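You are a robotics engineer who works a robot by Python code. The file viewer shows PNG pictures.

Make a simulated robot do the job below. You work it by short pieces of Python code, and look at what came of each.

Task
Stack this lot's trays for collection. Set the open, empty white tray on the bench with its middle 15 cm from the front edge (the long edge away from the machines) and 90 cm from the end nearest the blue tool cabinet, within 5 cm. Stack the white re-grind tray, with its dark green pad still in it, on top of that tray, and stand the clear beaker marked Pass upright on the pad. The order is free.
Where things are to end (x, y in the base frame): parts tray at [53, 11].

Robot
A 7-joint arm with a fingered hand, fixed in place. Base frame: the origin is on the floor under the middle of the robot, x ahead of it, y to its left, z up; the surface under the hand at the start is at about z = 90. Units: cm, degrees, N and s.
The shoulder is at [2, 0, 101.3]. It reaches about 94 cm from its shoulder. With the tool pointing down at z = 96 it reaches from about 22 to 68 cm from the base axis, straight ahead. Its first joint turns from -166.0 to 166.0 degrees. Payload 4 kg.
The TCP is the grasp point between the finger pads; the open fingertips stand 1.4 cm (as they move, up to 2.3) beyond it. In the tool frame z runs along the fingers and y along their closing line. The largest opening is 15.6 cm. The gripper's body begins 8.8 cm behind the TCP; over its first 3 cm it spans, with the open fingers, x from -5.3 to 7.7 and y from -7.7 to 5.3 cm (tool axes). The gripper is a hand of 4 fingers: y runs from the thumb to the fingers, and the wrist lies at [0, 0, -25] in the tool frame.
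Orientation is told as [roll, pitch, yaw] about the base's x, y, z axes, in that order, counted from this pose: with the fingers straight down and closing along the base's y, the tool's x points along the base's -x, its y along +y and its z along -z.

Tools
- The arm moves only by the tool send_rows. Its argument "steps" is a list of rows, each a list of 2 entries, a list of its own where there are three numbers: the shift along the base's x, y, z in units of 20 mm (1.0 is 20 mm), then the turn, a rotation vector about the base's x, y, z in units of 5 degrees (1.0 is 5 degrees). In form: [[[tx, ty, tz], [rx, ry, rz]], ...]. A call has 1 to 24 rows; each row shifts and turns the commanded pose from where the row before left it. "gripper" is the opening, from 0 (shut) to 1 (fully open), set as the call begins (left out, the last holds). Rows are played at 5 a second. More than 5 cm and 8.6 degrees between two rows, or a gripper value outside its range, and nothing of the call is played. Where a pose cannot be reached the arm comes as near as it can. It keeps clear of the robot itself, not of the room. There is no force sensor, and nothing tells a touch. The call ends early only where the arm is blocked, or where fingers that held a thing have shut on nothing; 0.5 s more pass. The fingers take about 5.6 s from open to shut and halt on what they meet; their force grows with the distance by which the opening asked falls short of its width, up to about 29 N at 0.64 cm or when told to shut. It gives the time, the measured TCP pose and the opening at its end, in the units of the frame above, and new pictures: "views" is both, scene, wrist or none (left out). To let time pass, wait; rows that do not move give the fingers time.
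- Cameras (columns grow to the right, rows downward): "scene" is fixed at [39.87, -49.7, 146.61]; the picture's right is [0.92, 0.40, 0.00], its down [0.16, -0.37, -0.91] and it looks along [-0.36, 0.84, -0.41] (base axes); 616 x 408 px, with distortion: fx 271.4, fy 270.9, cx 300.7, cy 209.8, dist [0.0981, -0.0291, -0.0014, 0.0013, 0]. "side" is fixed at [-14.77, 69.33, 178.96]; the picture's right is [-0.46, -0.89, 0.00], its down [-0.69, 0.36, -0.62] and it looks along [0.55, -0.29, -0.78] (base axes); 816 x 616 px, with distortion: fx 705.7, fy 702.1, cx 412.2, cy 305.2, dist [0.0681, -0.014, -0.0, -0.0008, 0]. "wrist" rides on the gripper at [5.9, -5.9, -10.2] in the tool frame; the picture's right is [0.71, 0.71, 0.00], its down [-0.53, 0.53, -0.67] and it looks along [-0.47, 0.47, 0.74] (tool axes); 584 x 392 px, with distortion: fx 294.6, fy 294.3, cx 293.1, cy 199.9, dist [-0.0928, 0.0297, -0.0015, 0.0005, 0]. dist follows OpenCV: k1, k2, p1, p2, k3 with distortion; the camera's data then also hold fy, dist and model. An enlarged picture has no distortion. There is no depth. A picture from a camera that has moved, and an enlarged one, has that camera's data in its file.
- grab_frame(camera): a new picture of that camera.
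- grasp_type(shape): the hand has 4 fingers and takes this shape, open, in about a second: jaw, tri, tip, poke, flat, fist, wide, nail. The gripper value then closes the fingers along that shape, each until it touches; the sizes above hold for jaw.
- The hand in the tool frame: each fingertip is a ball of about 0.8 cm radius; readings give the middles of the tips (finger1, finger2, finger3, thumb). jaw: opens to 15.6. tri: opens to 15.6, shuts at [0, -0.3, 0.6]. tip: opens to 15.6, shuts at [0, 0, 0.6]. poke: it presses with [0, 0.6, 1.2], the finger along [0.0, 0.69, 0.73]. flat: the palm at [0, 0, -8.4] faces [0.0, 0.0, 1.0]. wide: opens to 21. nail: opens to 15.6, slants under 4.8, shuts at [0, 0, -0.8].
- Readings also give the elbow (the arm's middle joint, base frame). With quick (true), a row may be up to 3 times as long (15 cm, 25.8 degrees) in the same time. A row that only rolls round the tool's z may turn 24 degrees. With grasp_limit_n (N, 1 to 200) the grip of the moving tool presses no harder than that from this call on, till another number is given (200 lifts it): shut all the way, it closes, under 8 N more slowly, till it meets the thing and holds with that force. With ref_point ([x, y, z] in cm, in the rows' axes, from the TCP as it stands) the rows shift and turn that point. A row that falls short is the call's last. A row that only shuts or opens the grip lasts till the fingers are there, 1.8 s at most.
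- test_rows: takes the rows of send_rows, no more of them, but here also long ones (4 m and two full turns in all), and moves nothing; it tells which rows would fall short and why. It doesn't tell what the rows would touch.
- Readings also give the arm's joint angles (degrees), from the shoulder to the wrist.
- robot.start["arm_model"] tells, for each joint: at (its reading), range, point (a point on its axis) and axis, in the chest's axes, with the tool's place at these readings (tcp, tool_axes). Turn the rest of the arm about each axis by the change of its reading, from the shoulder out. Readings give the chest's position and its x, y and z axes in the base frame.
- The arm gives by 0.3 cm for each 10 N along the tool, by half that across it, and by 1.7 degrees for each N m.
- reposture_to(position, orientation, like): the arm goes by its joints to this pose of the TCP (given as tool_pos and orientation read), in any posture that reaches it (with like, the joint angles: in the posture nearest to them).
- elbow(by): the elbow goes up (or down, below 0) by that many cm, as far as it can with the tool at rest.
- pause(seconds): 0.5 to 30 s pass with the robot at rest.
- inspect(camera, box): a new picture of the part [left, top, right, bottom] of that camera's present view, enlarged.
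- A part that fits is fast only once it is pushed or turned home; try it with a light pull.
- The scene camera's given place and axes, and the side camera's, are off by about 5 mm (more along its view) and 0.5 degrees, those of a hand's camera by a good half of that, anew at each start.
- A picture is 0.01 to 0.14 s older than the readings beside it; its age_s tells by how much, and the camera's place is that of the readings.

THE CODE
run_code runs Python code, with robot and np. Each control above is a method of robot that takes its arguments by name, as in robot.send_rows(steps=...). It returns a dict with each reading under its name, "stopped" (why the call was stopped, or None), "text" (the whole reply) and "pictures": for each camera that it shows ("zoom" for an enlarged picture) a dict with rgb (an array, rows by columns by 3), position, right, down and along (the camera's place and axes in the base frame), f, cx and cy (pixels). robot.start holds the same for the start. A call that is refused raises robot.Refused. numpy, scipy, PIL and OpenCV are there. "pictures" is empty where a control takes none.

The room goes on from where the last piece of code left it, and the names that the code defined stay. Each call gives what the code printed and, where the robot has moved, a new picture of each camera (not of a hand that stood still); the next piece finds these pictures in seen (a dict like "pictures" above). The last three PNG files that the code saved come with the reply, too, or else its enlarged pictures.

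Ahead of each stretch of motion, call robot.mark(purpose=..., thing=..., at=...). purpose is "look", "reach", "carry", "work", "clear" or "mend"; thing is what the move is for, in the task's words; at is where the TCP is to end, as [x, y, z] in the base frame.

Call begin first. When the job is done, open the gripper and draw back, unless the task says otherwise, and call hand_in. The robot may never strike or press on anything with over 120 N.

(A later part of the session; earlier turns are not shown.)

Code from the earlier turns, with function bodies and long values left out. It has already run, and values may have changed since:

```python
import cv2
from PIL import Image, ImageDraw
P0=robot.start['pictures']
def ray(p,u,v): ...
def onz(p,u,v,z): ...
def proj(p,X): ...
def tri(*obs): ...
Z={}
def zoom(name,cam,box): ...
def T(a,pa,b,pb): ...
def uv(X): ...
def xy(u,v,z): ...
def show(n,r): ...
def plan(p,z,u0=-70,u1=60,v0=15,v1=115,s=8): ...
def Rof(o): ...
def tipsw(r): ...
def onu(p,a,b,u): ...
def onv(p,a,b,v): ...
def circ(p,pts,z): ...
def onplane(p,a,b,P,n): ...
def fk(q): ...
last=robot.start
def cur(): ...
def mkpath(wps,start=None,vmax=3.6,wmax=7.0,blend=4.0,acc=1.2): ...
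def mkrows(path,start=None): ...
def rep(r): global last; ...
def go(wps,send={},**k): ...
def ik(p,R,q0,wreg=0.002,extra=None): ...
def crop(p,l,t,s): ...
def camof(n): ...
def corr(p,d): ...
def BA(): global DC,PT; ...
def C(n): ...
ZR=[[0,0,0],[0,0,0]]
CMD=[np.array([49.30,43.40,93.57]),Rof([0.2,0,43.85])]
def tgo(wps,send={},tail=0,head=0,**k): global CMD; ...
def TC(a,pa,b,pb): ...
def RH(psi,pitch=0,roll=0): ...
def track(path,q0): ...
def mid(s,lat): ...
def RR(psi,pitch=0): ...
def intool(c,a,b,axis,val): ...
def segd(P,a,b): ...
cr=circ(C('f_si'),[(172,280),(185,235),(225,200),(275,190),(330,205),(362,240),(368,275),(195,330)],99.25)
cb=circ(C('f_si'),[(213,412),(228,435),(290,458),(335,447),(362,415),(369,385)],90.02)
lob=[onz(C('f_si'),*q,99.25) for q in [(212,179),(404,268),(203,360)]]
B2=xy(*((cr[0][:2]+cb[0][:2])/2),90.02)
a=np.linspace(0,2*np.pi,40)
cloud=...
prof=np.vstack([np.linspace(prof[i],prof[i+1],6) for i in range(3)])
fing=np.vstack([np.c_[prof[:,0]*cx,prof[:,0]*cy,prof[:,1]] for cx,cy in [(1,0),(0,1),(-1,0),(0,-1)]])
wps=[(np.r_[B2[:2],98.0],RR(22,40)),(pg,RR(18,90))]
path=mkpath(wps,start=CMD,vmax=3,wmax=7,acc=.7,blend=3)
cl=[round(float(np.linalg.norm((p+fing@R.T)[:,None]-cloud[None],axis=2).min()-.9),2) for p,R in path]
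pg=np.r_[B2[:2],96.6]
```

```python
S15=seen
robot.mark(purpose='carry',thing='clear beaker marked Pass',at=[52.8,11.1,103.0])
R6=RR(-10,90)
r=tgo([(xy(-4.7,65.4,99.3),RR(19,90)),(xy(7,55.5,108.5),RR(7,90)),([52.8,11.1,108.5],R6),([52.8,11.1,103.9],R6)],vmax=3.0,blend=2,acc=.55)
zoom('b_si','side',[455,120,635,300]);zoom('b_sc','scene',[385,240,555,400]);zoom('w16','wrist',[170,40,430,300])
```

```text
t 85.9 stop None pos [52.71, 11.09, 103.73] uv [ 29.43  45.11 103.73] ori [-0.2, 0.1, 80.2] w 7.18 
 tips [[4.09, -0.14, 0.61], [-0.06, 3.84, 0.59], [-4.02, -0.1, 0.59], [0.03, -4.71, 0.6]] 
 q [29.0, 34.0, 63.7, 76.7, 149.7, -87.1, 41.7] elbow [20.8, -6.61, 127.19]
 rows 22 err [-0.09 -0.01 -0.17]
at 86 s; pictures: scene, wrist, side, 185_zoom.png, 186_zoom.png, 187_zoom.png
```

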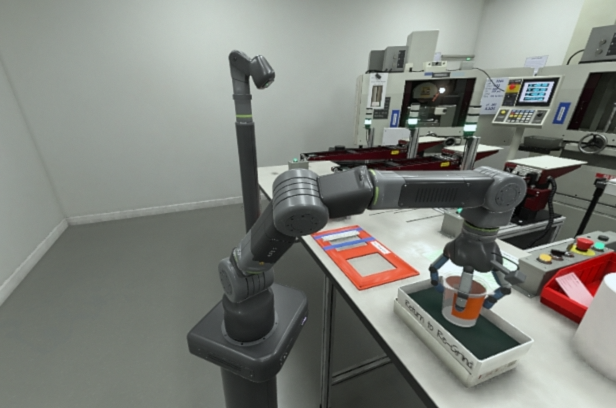

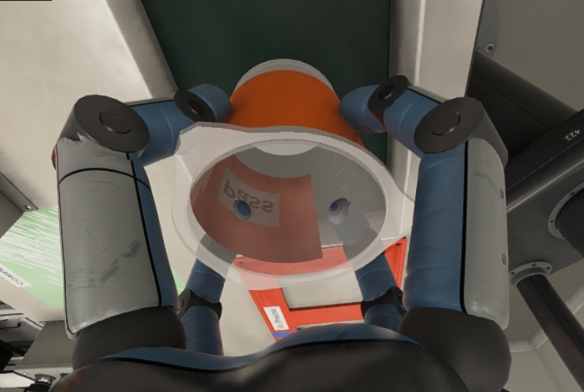

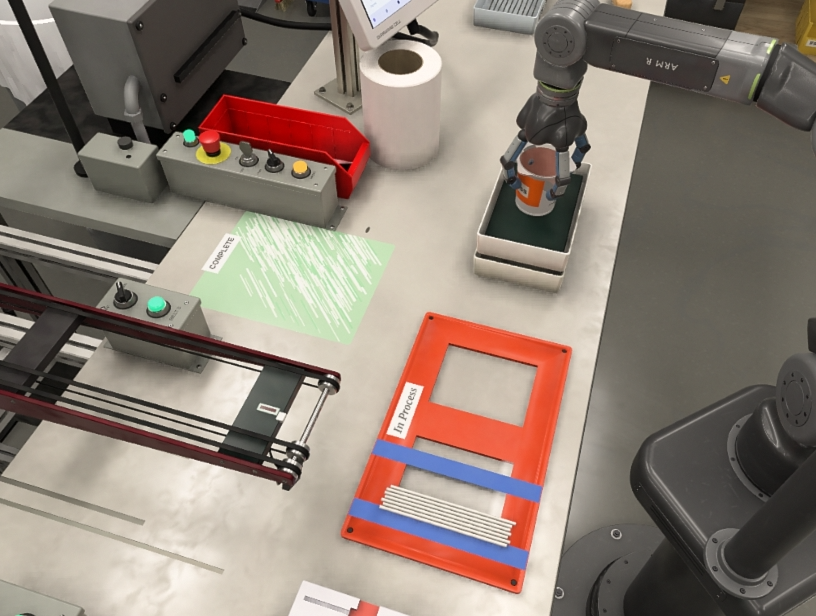

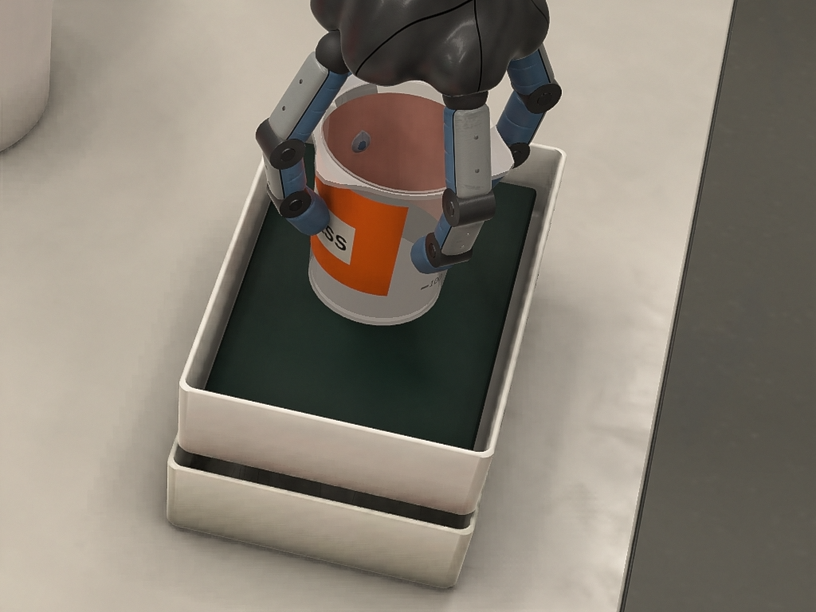

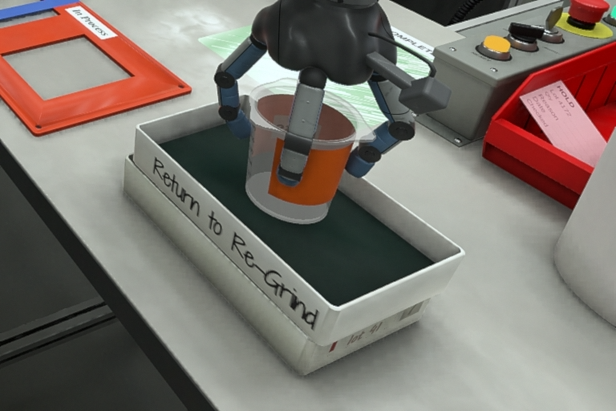

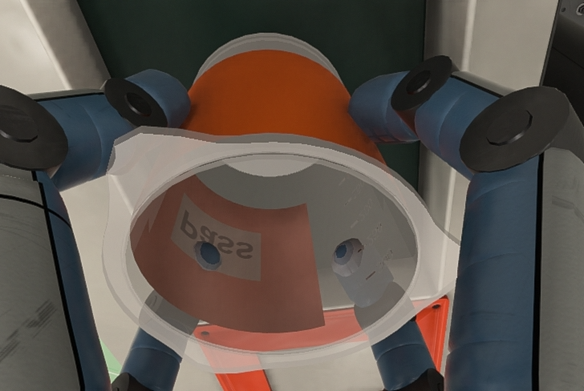

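```python
for z in (95.6,96,96.4,96.8): print(z,'pad far edge',uv(onz(C('b_si'),206,388,z)),uv(onz(C('b_sc'),434,263,z)),uv(onz(C('w16'),97,52,z)),'near edge',uv(onz(C('w16'),423,20,z)),uv(onz(C('b_si'),474,446,z)))
for z in (96.6,97,97.4): print(z,circ(C('b_si'),[(310,280),(325,305),(372,325),(410,319),(435,298)],z),circ(C('b_sc'),[(246,192),(262,211),(298,225),(320,221),(328,211)],z))
print(uv(TC('b_si',(490,458),'b_sc',(135,125))[0]),uv(TC('b_si',(566,151),'b_sc',(336,313))[0]))
```

```text
95.6 pad far edge [21.76 51.97 95.6 ] [38.89 52.79 95.6 ] [33.07 52.4  95.6 ] near edge [31.93 38.82 95.6 ] [21.88 38.94 95.6 ]
96 pad far edge [21.37 51.9  96.  ] [39.09 52.32 96.  ] [33.17 52.21 96.  ] near edge [32.05 38.92 96.  ] [21.49 38.94 96.  ]
96.4 pad far edge [20.98 51.84 96.4 ] [39.28 51.84 96.4 ] [33.27 52.03 96.4 ] near edge [32.18 39.03 96.4 ] [21.1  38.93 96.4 ]
96.8 pad far edge [20.59 51.78 96.8 ] [39.48 51.37 96.8 ] [33.37 51.84 96.8 ] near edge [32.3  39.13 96.8 ] [20.71 38.93 96.8 ]
96.6 (array([30.55, 45.67,  3.15]), np.float64(0.04)) (array([29.4 , 46.31,  3.4 ]), np.float64(0.08))
97 (array([30.11, 45.63,  3.14]), np.float64(0.04)) (array([29.68, 45.88,  3.37]), np.float64(0.07))
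97.4 (array([29.68, 45.6 ,  3.12]), np.float64(0.04)) (array([29.96, 45.45,  3.35]), np.float64(0.07))
[18.27 38.08 98.75] [40.75 38.04 98.57]
at 86 s; pictures: none, as the robot has not moved
```

```python
r=tgo([([52.8,11.1,103.0],R6)],vmax=.4,acc=.25)
robot.mark(purpose='clear',thing='clear beaker marked Pass',at=[48.5,6,114])
r=rep(robot.send_rows(steps=[ZR],gripper=0.86))
zoom('b_si','side',[455,120,635,300]);zoom('b_sc','scene',[385,240,555,400])
```

```text
t 87.0 stop None pos [52.84, 11.07, 103.0] uv [ 29.54  45.19 103.  ] ori [-0.2, 0.1, 80.2] w 7.19 
 tips [[4.09, -0.14, 0.61], [-0.06, 3.84, 0.59], [-4.02, -0.1, 0.59], [0.03, -4.71, 0.6]] 
 q [29.4, 34.0, 63.7, 77.9, 149.7, -86.0, 41.9] elbow [20.76, -6.71, 127.33]
 rows 4 err [ 0.04 -0.03  0.  ]
t 88.8 stop None pos [52.66, 10.98, 102.99] uv [ 29.47  45.   102.99] ori [-0.2, 0.1, 80.2] w 13.35 
 tips [[7.47, 0.03, 0.63], [0.0, 7.44, 0.6], [-7.51, 0.01, 0.66], [0.0, -7.41, 0.57]] 
 q [29.4, 34.0, 63.6, 78.0, 149.7, -85.9, 41.9] elbow [20.76, -6.71, 127.33]
at 89 s; pictures: scene, wrist, side, 192_zoom.png, 193_zoom.png
```

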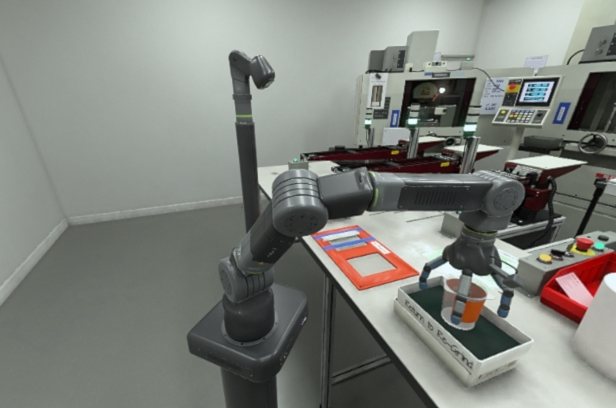

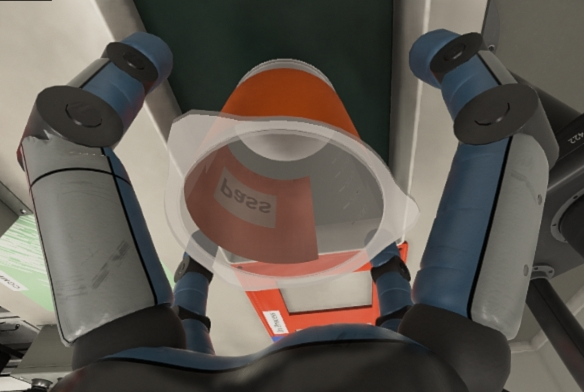

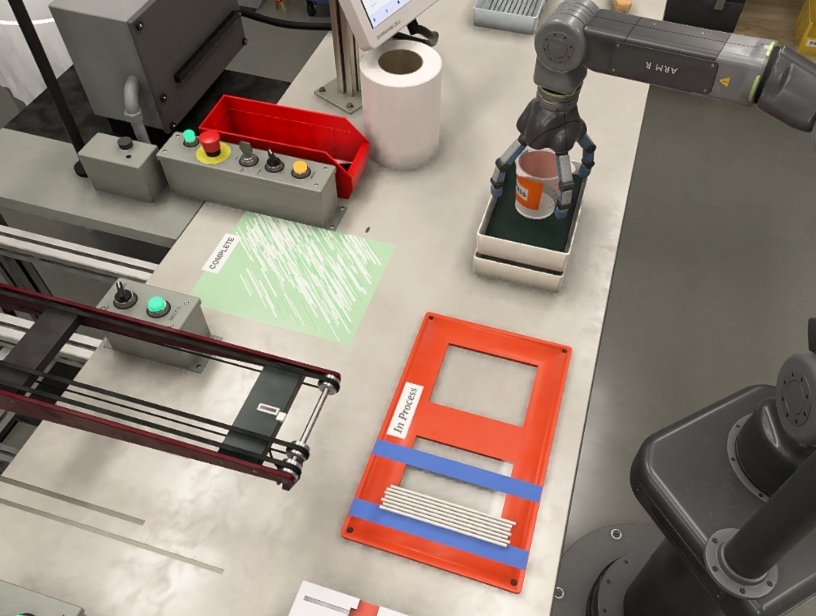

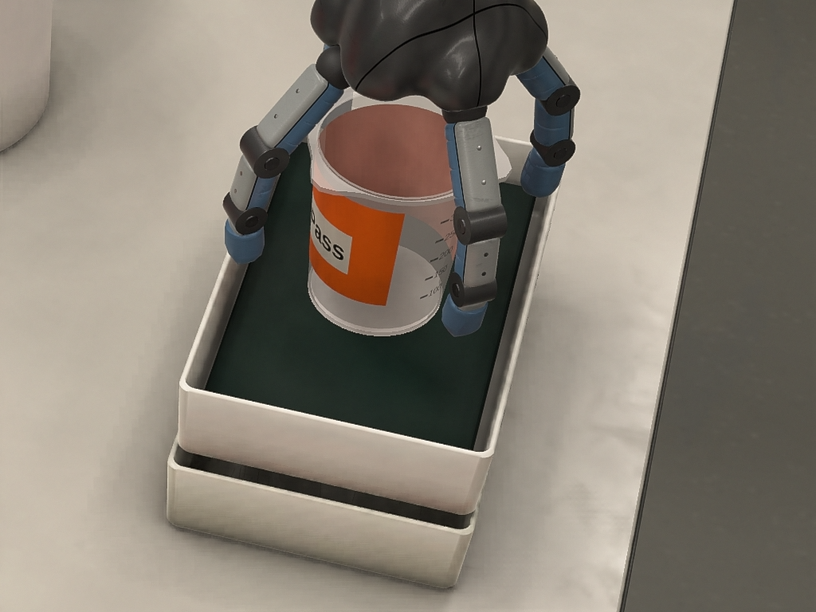

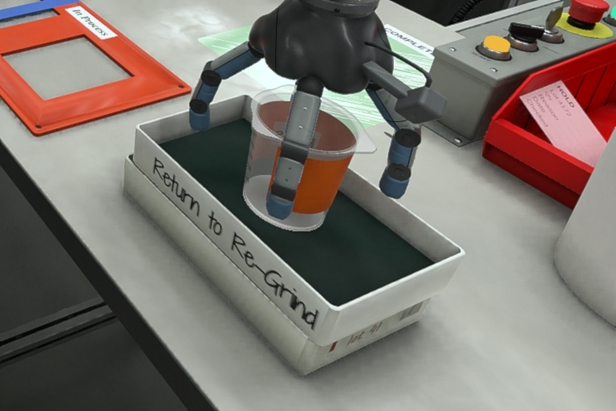

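```python
robot.mark(purpose='clear',thing='clear beaker marked Pass',at=[45,4,117])
r=tgo([([52.8,11.1,111.5],R6),([45,4,117],R6)],dict(gripper=1.0),vmax=3,blend=2,acc=.7)
zoom('b_si','side',[455,120,635,300]);zoom('b_sc','scene',[385,240,555,400])
f=robot.grab_frame(camera='side')['pictures']['side']['rgb']
d=np.abs(cv2.GaussianBlur(f,(3,3),0).astype(int)-cv2.GaussianBlur(P0['side']['rgb'],(3,3),0)).max(2)
Image.fromarray(np.clip(d*3,0,255).astype(np.uint8)).save('diff.png')
for n in ('b_si','b_sc'): Image.fromarray(Z[n]['rgb']).save(n+'.png')
a=uv(TC('b_si',(471,533),'b_sc',(126,158))[0]);b=uv(onz(C('b_si'),169,461,a[2]));c=(a+b)/2+[11.15,0,0]
print('lower tray middle',xy(*c),'from front edge',c[1]-uv(onz(C('b_si'),672,335,90))[1])
```

```text
t 91.5 stop None pos [44.89, 3.9, 117.02] uv [ 28.98  34.5  117.02] ori [-0.2, 0.1, 80.2] w 15.54 
 tips [[8.63, -0.03, 0.59], [-0.01, 8.61, 0.59], [-8.6, -0.03, 0.58], [-0.07, -8.65, 0.57]] 
 q [56.3, 25.3, 88.3, 75.1, 153.9, -102.7, 35.4] elbow [12.83, -9.63, 130.77]
 rows 11 err [-0.11 -0.1   0.02]
lower tray middle [52.62 11.61 94.13] from front edge 14.981659616609345
at 91 s; pictures: scene, wrist, side, diff.png, b_si.png, b_sc.png
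```

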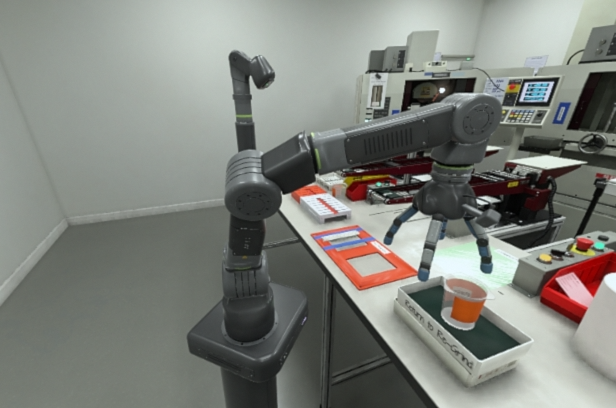

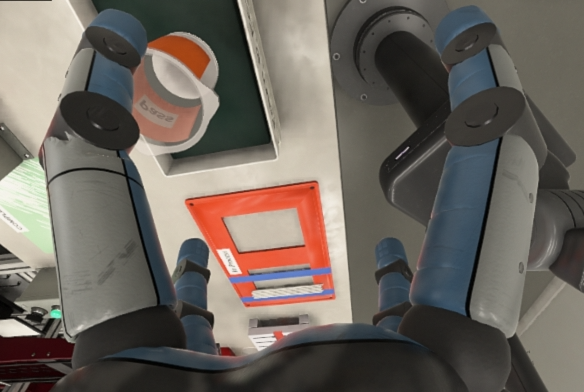

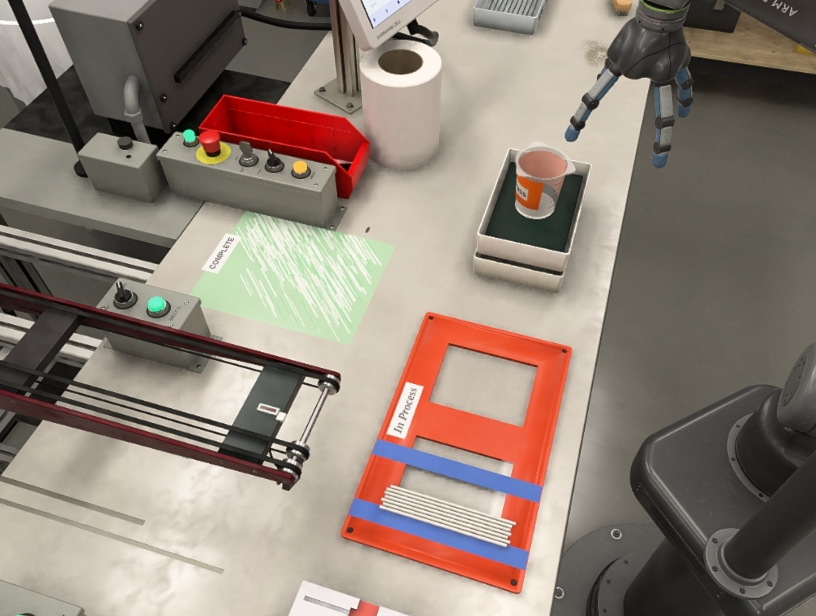

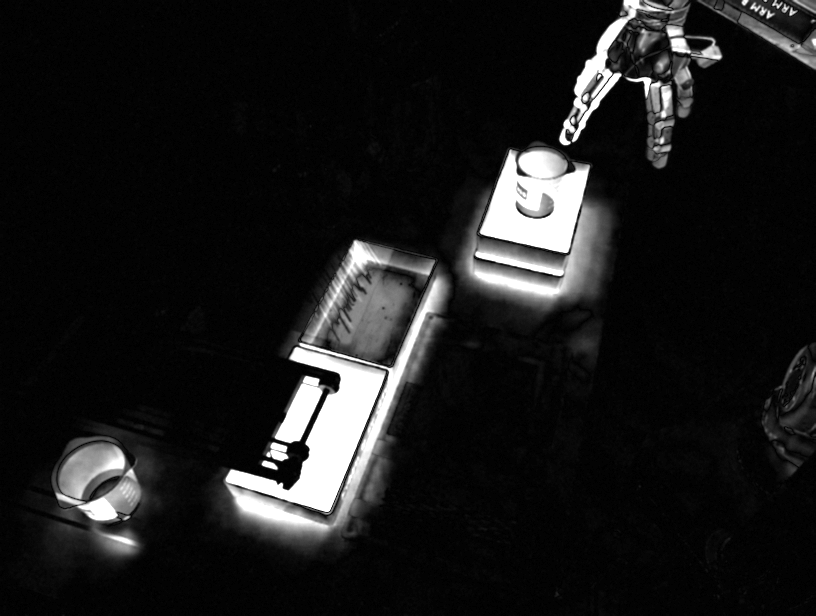

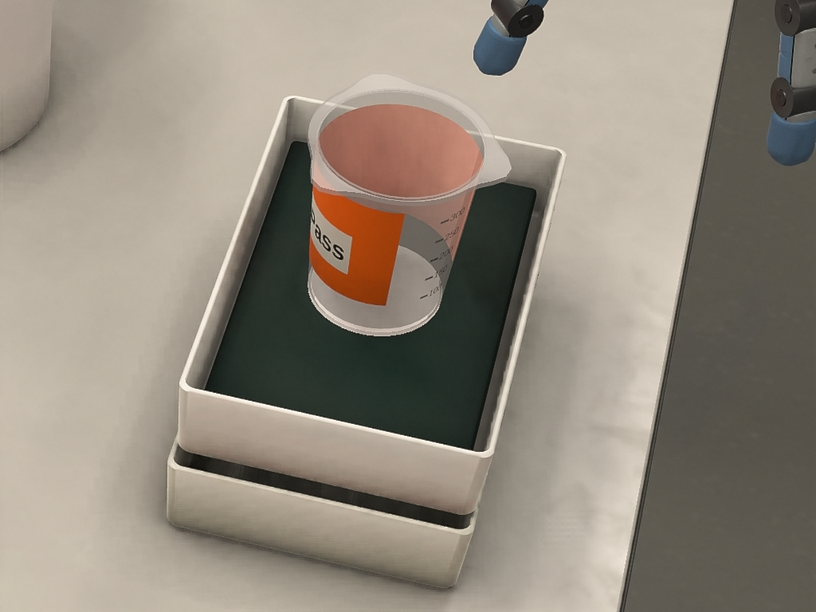

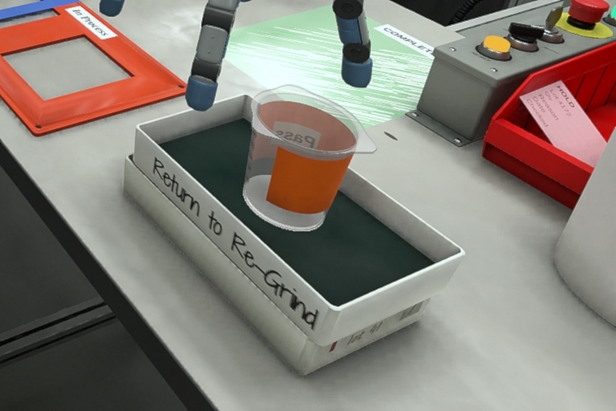

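Request:
hand_in()

```text
Handed in.
```

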